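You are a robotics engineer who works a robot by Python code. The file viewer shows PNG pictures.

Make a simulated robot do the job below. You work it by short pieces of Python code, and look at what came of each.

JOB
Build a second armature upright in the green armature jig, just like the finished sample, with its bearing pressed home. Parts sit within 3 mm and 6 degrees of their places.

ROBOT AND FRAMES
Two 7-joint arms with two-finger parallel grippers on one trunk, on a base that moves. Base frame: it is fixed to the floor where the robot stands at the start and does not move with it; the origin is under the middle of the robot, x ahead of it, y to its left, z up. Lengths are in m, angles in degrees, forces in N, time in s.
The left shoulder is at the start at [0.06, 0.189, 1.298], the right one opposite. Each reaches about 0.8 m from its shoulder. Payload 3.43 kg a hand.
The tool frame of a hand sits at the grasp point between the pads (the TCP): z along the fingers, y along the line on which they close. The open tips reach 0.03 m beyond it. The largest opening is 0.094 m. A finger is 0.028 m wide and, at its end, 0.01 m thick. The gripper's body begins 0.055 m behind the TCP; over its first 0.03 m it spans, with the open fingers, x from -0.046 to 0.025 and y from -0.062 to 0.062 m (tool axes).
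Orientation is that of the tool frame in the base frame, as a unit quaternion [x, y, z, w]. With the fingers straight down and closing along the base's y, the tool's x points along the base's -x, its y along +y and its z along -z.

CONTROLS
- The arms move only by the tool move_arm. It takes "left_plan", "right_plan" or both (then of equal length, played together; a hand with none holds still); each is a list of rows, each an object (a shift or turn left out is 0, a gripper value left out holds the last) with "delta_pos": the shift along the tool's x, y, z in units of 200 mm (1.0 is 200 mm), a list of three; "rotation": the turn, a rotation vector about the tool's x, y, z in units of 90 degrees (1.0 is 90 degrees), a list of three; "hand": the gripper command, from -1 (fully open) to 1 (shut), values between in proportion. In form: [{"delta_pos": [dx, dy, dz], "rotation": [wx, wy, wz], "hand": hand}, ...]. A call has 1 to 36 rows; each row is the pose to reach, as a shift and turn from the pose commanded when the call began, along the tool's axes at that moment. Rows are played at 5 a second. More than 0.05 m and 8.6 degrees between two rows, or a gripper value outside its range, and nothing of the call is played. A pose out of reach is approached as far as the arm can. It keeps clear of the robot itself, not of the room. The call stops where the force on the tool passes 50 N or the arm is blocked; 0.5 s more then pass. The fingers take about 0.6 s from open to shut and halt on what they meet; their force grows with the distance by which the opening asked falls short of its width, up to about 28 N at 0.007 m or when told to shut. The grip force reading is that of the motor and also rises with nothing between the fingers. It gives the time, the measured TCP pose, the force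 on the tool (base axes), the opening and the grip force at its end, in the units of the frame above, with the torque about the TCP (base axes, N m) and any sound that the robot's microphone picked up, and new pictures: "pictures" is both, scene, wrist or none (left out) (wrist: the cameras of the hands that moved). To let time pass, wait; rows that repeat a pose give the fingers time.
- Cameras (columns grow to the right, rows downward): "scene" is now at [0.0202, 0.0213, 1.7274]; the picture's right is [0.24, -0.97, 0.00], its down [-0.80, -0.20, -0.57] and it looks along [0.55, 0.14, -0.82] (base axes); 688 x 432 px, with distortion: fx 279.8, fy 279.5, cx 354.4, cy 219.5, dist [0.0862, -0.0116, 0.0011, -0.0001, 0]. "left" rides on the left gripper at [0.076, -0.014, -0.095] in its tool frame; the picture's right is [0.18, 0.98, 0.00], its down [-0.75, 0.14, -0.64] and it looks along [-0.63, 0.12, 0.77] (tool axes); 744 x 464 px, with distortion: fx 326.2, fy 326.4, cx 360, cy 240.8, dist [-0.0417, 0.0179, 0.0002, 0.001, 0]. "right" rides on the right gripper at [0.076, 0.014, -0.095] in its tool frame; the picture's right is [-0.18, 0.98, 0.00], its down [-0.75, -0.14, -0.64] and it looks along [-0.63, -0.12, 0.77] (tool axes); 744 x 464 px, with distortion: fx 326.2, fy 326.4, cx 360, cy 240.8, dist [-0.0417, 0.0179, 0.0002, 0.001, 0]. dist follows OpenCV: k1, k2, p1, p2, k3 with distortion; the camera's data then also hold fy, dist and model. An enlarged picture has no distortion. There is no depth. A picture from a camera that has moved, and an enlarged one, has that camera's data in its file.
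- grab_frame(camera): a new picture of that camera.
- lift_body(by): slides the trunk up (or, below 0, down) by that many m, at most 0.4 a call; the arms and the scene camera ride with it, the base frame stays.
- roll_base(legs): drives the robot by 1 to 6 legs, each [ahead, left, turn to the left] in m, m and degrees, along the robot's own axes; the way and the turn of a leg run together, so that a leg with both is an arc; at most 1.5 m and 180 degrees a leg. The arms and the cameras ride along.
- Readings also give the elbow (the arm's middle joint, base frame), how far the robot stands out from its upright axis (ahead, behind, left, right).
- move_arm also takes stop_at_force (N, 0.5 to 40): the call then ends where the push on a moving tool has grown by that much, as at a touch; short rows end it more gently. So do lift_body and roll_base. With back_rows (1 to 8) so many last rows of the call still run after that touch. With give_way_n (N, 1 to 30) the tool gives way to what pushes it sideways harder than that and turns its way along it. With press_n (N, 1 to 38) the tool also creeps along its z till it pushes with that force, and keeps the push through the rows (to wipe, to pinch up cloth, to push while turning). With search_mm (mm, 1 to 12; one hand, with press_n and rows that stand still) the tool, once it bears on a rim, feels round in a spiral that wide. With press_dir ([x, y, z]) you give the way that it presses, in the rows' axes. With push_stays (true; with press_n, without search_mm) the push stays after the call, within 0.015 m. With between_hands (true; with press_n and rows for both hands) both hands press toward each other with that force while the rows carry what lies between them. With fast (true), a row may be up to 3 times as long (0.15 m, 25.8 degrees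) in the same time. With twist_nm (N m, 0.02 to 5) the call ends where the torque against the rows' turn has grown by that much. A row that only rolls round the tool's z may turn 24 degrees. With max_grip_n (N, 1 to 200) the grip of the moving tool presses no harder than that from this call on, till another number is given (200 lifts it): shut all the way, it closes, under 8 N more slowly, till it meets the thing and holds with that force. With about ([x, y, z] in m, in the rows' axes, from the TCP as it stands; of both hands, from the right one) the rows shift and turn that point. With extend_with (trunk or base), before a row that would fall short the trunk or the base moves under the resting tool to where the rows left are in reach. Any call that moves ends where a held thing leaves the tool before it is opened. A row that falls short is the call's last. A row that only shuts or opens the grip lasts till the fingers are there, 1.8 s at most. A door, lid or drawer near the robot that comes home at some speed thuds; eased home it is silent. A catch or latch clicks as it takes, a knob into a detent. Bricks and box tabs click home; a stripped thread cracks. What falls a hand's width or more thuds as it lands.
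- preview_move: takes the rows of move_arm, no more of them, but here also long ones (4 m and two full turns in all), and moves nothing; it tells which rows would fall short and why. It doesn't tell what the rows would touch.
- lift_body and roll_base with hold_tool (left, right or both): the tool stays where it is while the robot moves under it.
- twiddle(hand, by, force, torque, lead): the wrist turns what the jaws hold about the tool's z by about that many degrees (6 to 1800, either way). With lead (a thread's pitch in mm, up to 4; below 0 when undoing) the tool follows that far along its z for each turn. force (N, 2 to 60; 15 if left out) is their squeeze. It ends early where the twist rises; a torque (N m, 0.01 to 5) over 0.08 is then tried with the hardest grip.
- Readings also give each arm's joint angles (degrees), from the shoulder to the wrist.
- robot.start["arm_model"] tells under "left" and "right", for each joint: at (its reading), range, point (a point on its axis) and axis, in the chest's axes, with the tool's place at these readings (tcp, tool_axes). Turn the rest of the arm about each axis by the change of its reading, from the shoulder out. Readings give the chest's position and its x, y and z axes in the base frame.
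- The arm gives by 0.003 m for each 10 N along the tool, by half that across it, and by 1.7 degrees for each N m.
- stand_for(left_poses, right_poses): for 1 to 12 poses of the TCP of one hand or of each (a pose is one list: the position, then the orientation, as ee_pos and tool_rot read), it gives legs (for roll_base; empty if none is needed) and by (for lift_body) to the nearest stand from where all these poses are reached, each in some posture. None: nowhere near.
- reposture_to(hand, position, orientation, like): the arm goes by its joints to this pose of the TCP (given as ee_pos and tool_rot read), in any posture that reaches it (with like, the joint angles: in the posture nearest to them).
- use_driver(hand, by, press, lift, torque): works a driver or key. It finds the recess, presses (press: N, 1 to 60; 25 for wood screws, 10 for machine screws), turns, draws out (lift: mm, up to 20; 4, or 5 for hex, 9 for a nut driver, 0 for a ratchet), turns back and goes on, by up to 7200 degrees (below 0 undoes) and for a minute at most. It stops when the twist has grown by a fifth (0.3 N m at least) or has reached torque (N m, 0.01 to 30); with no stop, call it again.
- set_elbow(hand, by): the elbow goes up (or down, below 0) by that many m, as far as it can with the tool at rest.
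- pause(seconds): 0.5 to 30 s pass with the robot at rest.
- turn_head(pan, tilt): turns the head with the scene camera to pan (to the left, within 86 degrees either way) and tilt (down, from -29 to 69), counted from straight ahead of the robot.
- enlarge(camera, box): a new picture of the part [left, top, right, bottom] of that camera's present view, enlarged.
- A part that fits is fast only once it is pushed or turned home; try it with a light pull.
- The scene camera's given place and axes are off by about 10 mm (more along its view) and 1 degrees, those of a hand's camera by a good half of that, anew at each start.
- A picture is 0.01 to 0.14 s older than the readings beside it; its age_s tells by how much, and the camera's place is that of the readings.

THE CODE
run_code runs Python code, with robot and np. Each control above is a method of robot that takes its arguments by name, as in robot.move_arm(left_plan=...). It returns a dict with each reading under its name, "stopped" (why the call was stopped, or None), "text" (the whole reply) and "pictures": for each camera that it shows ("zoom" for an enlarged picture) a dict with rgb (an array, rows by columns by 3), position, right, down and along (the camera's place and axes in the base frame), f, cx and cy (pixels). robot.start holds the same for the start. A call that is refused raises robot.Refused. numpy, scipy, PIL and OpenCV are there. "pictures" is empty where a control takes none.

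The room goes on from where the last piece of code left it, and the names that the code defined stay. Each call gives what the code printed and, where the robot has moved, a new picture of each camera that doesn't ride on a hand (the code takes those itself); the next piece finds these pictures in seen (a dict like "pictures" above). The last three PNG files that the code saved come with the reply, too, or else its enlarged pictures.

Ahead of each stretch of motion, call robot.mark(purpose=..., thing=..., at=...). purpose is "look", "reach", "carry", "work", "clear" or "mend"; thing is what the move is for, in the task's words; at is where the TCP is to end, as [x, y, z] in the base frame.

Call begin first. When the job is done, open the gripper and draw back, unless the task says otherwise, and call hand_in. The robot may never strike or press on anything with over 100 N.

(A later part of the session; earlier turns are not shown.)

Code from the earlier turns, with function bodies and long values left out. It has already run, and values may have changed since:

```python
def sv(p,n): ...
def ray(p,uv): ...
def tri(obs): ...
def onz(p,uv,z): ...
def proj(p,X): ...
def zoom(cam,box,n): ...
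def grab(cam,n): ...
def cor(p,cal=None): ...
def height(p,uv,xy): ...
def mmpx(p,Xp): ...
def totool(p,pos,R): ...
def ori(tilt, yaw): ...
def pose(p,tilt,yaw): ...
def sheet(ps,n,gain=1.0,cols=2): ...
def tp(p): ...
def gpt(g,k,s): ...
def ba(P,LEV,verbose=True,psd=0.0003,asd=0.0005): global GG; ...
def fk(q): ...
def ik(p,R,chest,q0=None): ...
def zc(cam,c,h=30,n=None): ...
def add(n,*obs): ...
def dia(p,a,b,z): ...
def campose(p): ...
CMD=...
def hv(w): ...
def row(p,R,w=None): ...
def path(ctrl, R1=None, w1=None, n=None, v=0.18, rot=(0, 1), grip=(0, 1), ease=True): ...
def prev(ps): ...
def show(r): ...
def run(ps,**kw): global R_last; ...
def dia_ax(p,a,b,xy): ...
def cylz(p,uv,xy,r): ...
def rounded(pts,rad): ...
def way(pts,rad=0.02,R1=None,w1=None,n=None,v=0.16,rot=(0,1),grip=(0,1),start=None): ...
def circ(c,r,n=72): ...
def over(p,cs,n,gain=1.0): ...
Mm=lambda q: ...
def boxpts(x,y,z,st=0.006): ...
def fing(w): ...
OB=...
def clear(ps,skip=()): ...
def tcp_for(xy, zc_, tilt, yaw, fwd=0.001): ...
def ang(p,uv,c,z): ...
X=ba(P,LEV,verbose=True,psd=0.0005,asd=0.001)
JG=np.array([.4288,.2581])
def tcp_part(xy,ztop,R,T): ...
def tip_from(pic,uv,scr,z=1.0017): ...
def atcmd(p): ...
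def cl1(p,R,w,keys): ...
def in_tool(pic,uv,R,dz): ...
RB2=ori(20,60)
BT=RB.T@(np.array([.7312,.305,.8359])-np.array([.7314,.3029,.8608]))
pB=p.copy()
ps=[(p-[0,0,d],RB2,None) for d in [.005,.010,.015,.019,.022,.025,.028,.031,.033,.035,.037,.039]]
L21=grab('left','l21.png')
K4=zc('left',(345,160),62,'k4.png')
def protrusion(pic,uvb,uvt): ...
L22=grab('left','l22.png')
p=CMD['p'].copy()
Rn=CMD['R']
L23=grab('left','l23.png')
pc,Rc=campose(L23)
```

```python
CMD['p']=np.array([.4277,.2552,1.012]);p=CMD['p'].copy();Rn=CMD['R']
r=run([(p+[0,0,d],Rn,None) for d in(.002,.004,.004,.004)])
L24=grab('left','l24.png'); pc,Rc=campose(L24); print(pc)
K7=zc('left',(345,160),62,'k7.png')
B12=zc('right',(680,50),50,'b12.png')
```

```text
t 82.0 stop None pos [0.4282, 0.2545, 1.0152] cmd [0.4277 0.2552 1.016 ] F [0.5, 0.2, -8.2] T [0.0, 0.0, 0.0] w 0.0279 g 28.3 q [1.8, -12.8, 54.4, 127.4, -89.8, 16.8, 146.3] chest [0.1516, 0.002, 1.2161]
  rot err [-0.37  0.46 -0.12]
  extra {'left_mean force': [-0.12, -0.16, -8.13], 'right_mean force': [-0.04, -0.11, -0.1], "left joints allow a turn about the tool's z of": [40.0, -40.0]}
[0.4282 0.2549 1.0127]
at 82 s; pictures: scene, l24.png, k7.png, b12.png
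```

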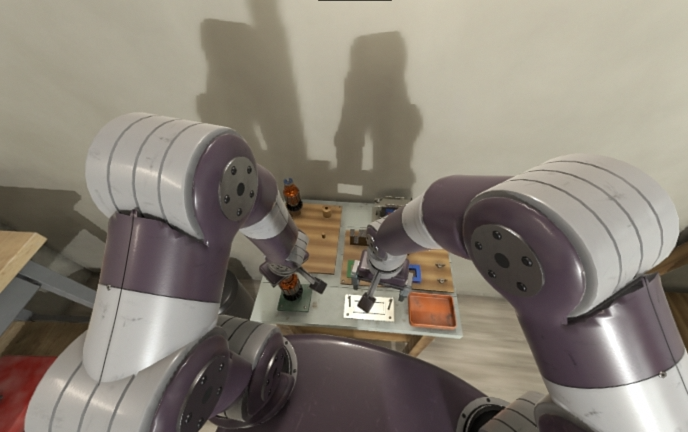

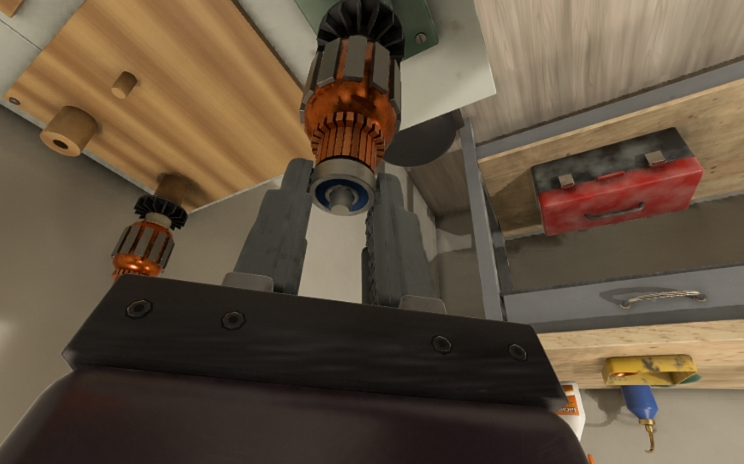

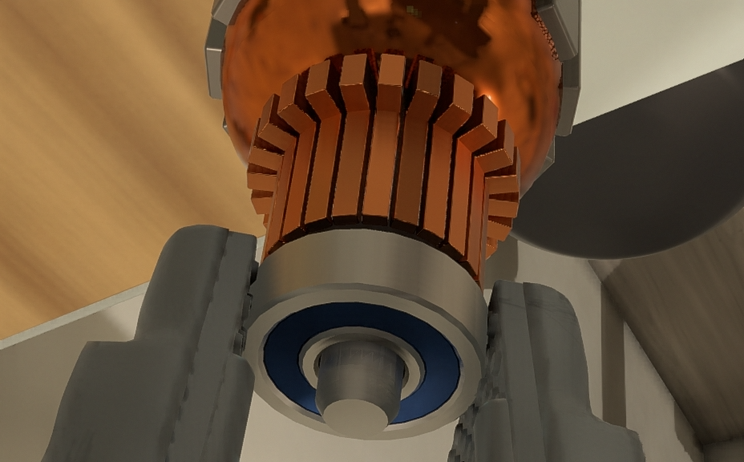

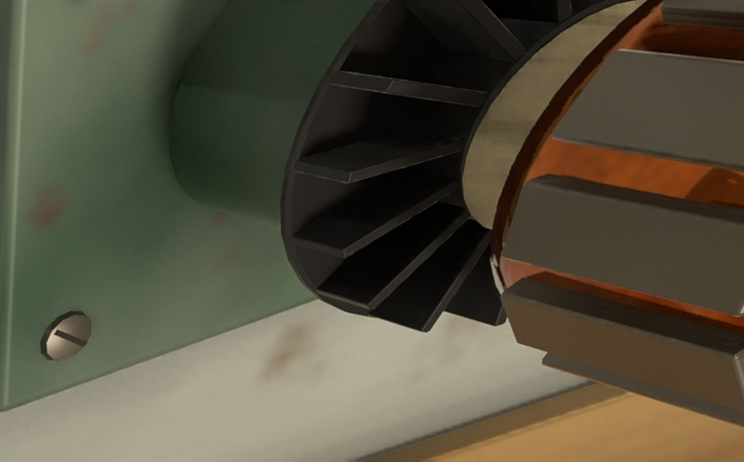

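```python
p=CMD['p']-[0,0,.0028];Rn=CMD['R']
OB['brg']=(*JG,.0145,.984,.994)
st0=(p,Rn,.05)
ps=[(p,Rn,None),(p,Rn,None),st0]+way([p+[0,0,.06],p+[.05,.005,.085]],[.02],Rn,.08,grip=(.3,1),start=st0,n=8)
clear(ps[2:]); r=prev(ps)
if 'short' not in r['text']:
    robot.mark(purpose='clear',thing='bearing',at=[float(v) for v in ps[-1][0]])
    r=run(ps)
    L25=grab('left','l25.png'); pc,Rc=campose(L25); print(pc)
    K8=zc('left',proj(cor(L25),[*JG,.98])[0],55,'k8.png')
    C14=zc('scene',(291,282),26,'c14.png')
```

```text
{('fing', 'shaft'): (17, 1.0), ('fing', 'core'): (20, 1.0), ('fing', 'com'): (10, 1.0), ('fing', 'brg'): (10, 1.0)}
every row is in reach
t 85.0 stop None pos [0.4788, 0.2622, 1.0981] cmd [0.4777 0.2602 1.0982] F [-0.8, 0.2, 0.9] T [0.0, -0.01, 0.01] w 0.0806 g 0.0 q [2.8, 1.7, 13.7, 138.0, -48.4, 22.3, 101.5] chest [0.1513, 0.0017, 1.2156]
  rot err [-0.48  0.42 -0.2 ]
  extra {"left joints allow a turn about the tool's z of": [270.0, -80.0]}
[0.4783 0.2605 1.0977]
at 85 s; pictures: scene, l25.png, k8.png, c14.png
```

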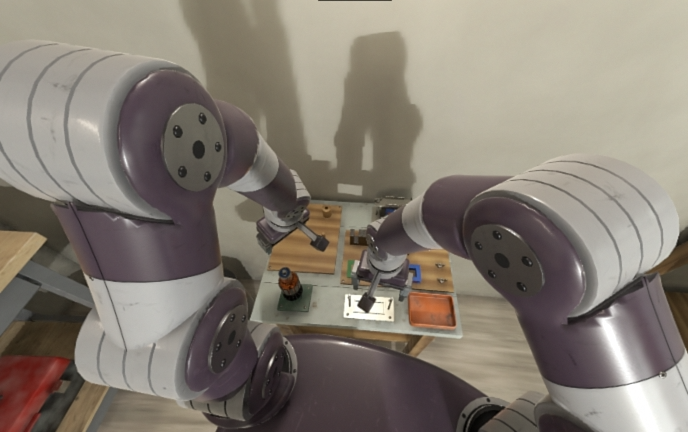

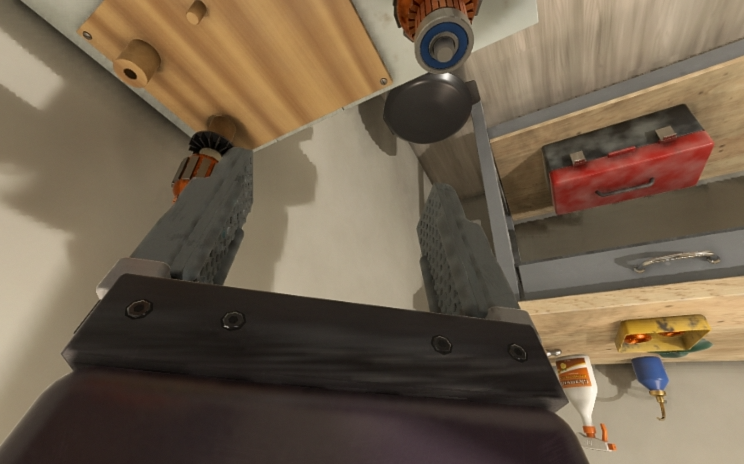

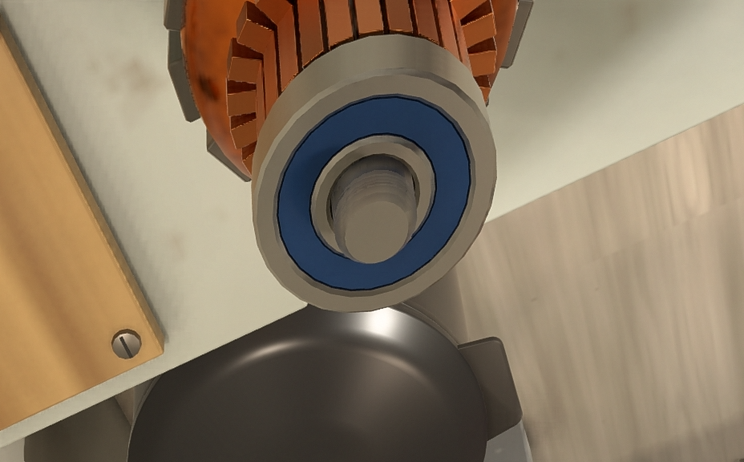

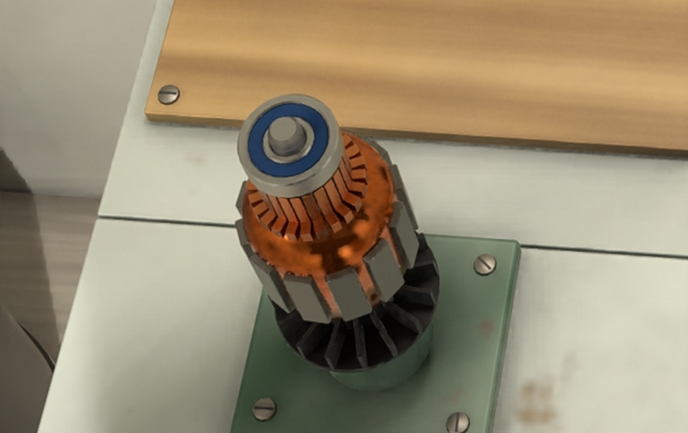

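```python
t,e1=tri([(cor(K8),(375,232)),(cor(C14),(283.5,129))]);b,e2=tri([(cor(K8),(374,195)),(cor(C14),(288,139.5))])
print('tip',t,e1,'bearing',b,e2,'protrusion mm',(t-b)[2]*1000)
d=t-X['jig'];print('tip over jig',d*1000,'tilt',np.degrees(np.arctan2(np.hypot(*d[:2]),d[2])))
B13=zc('right',(700,310),62,'b13.png');B14=zc('right',(680,50),50,'b14.png');R9=grab('right','r9.png')
```

```text
tip [0.4294 0.2577 1.0008] [0.2948 0.2948] bearing [0.4291 0.2574 0.9938] [0.5853 0.5853] protrusion mm 7.031224917288914
tip over jig [  0.8624  -0.2691 133.7597] tilt 0.38697294656175163
at 85 s; pictures: b13.png, b14.png, r9.png
```

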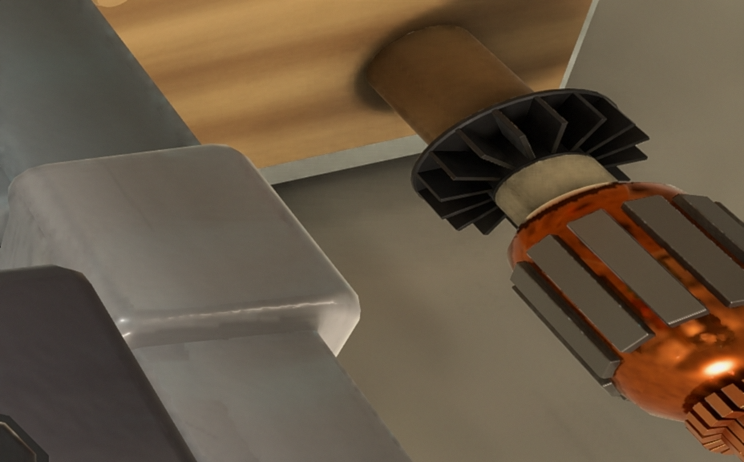

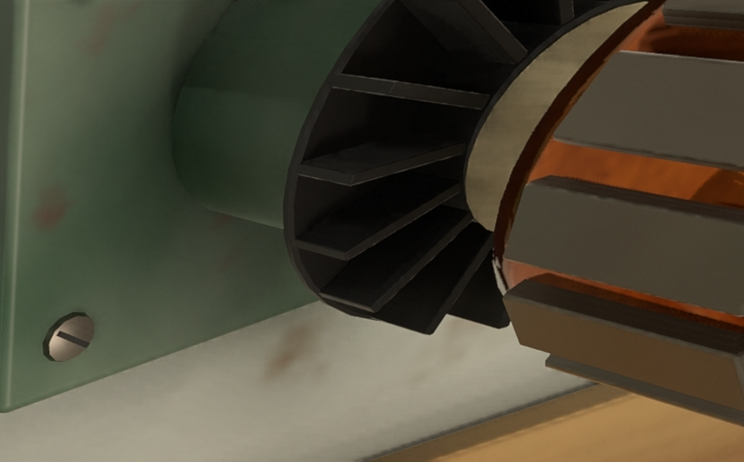

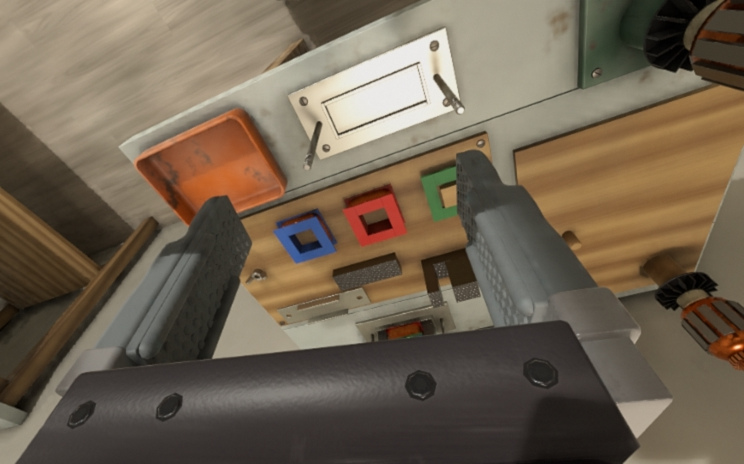

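Request:
hand_in()

```text
Handed in.
```

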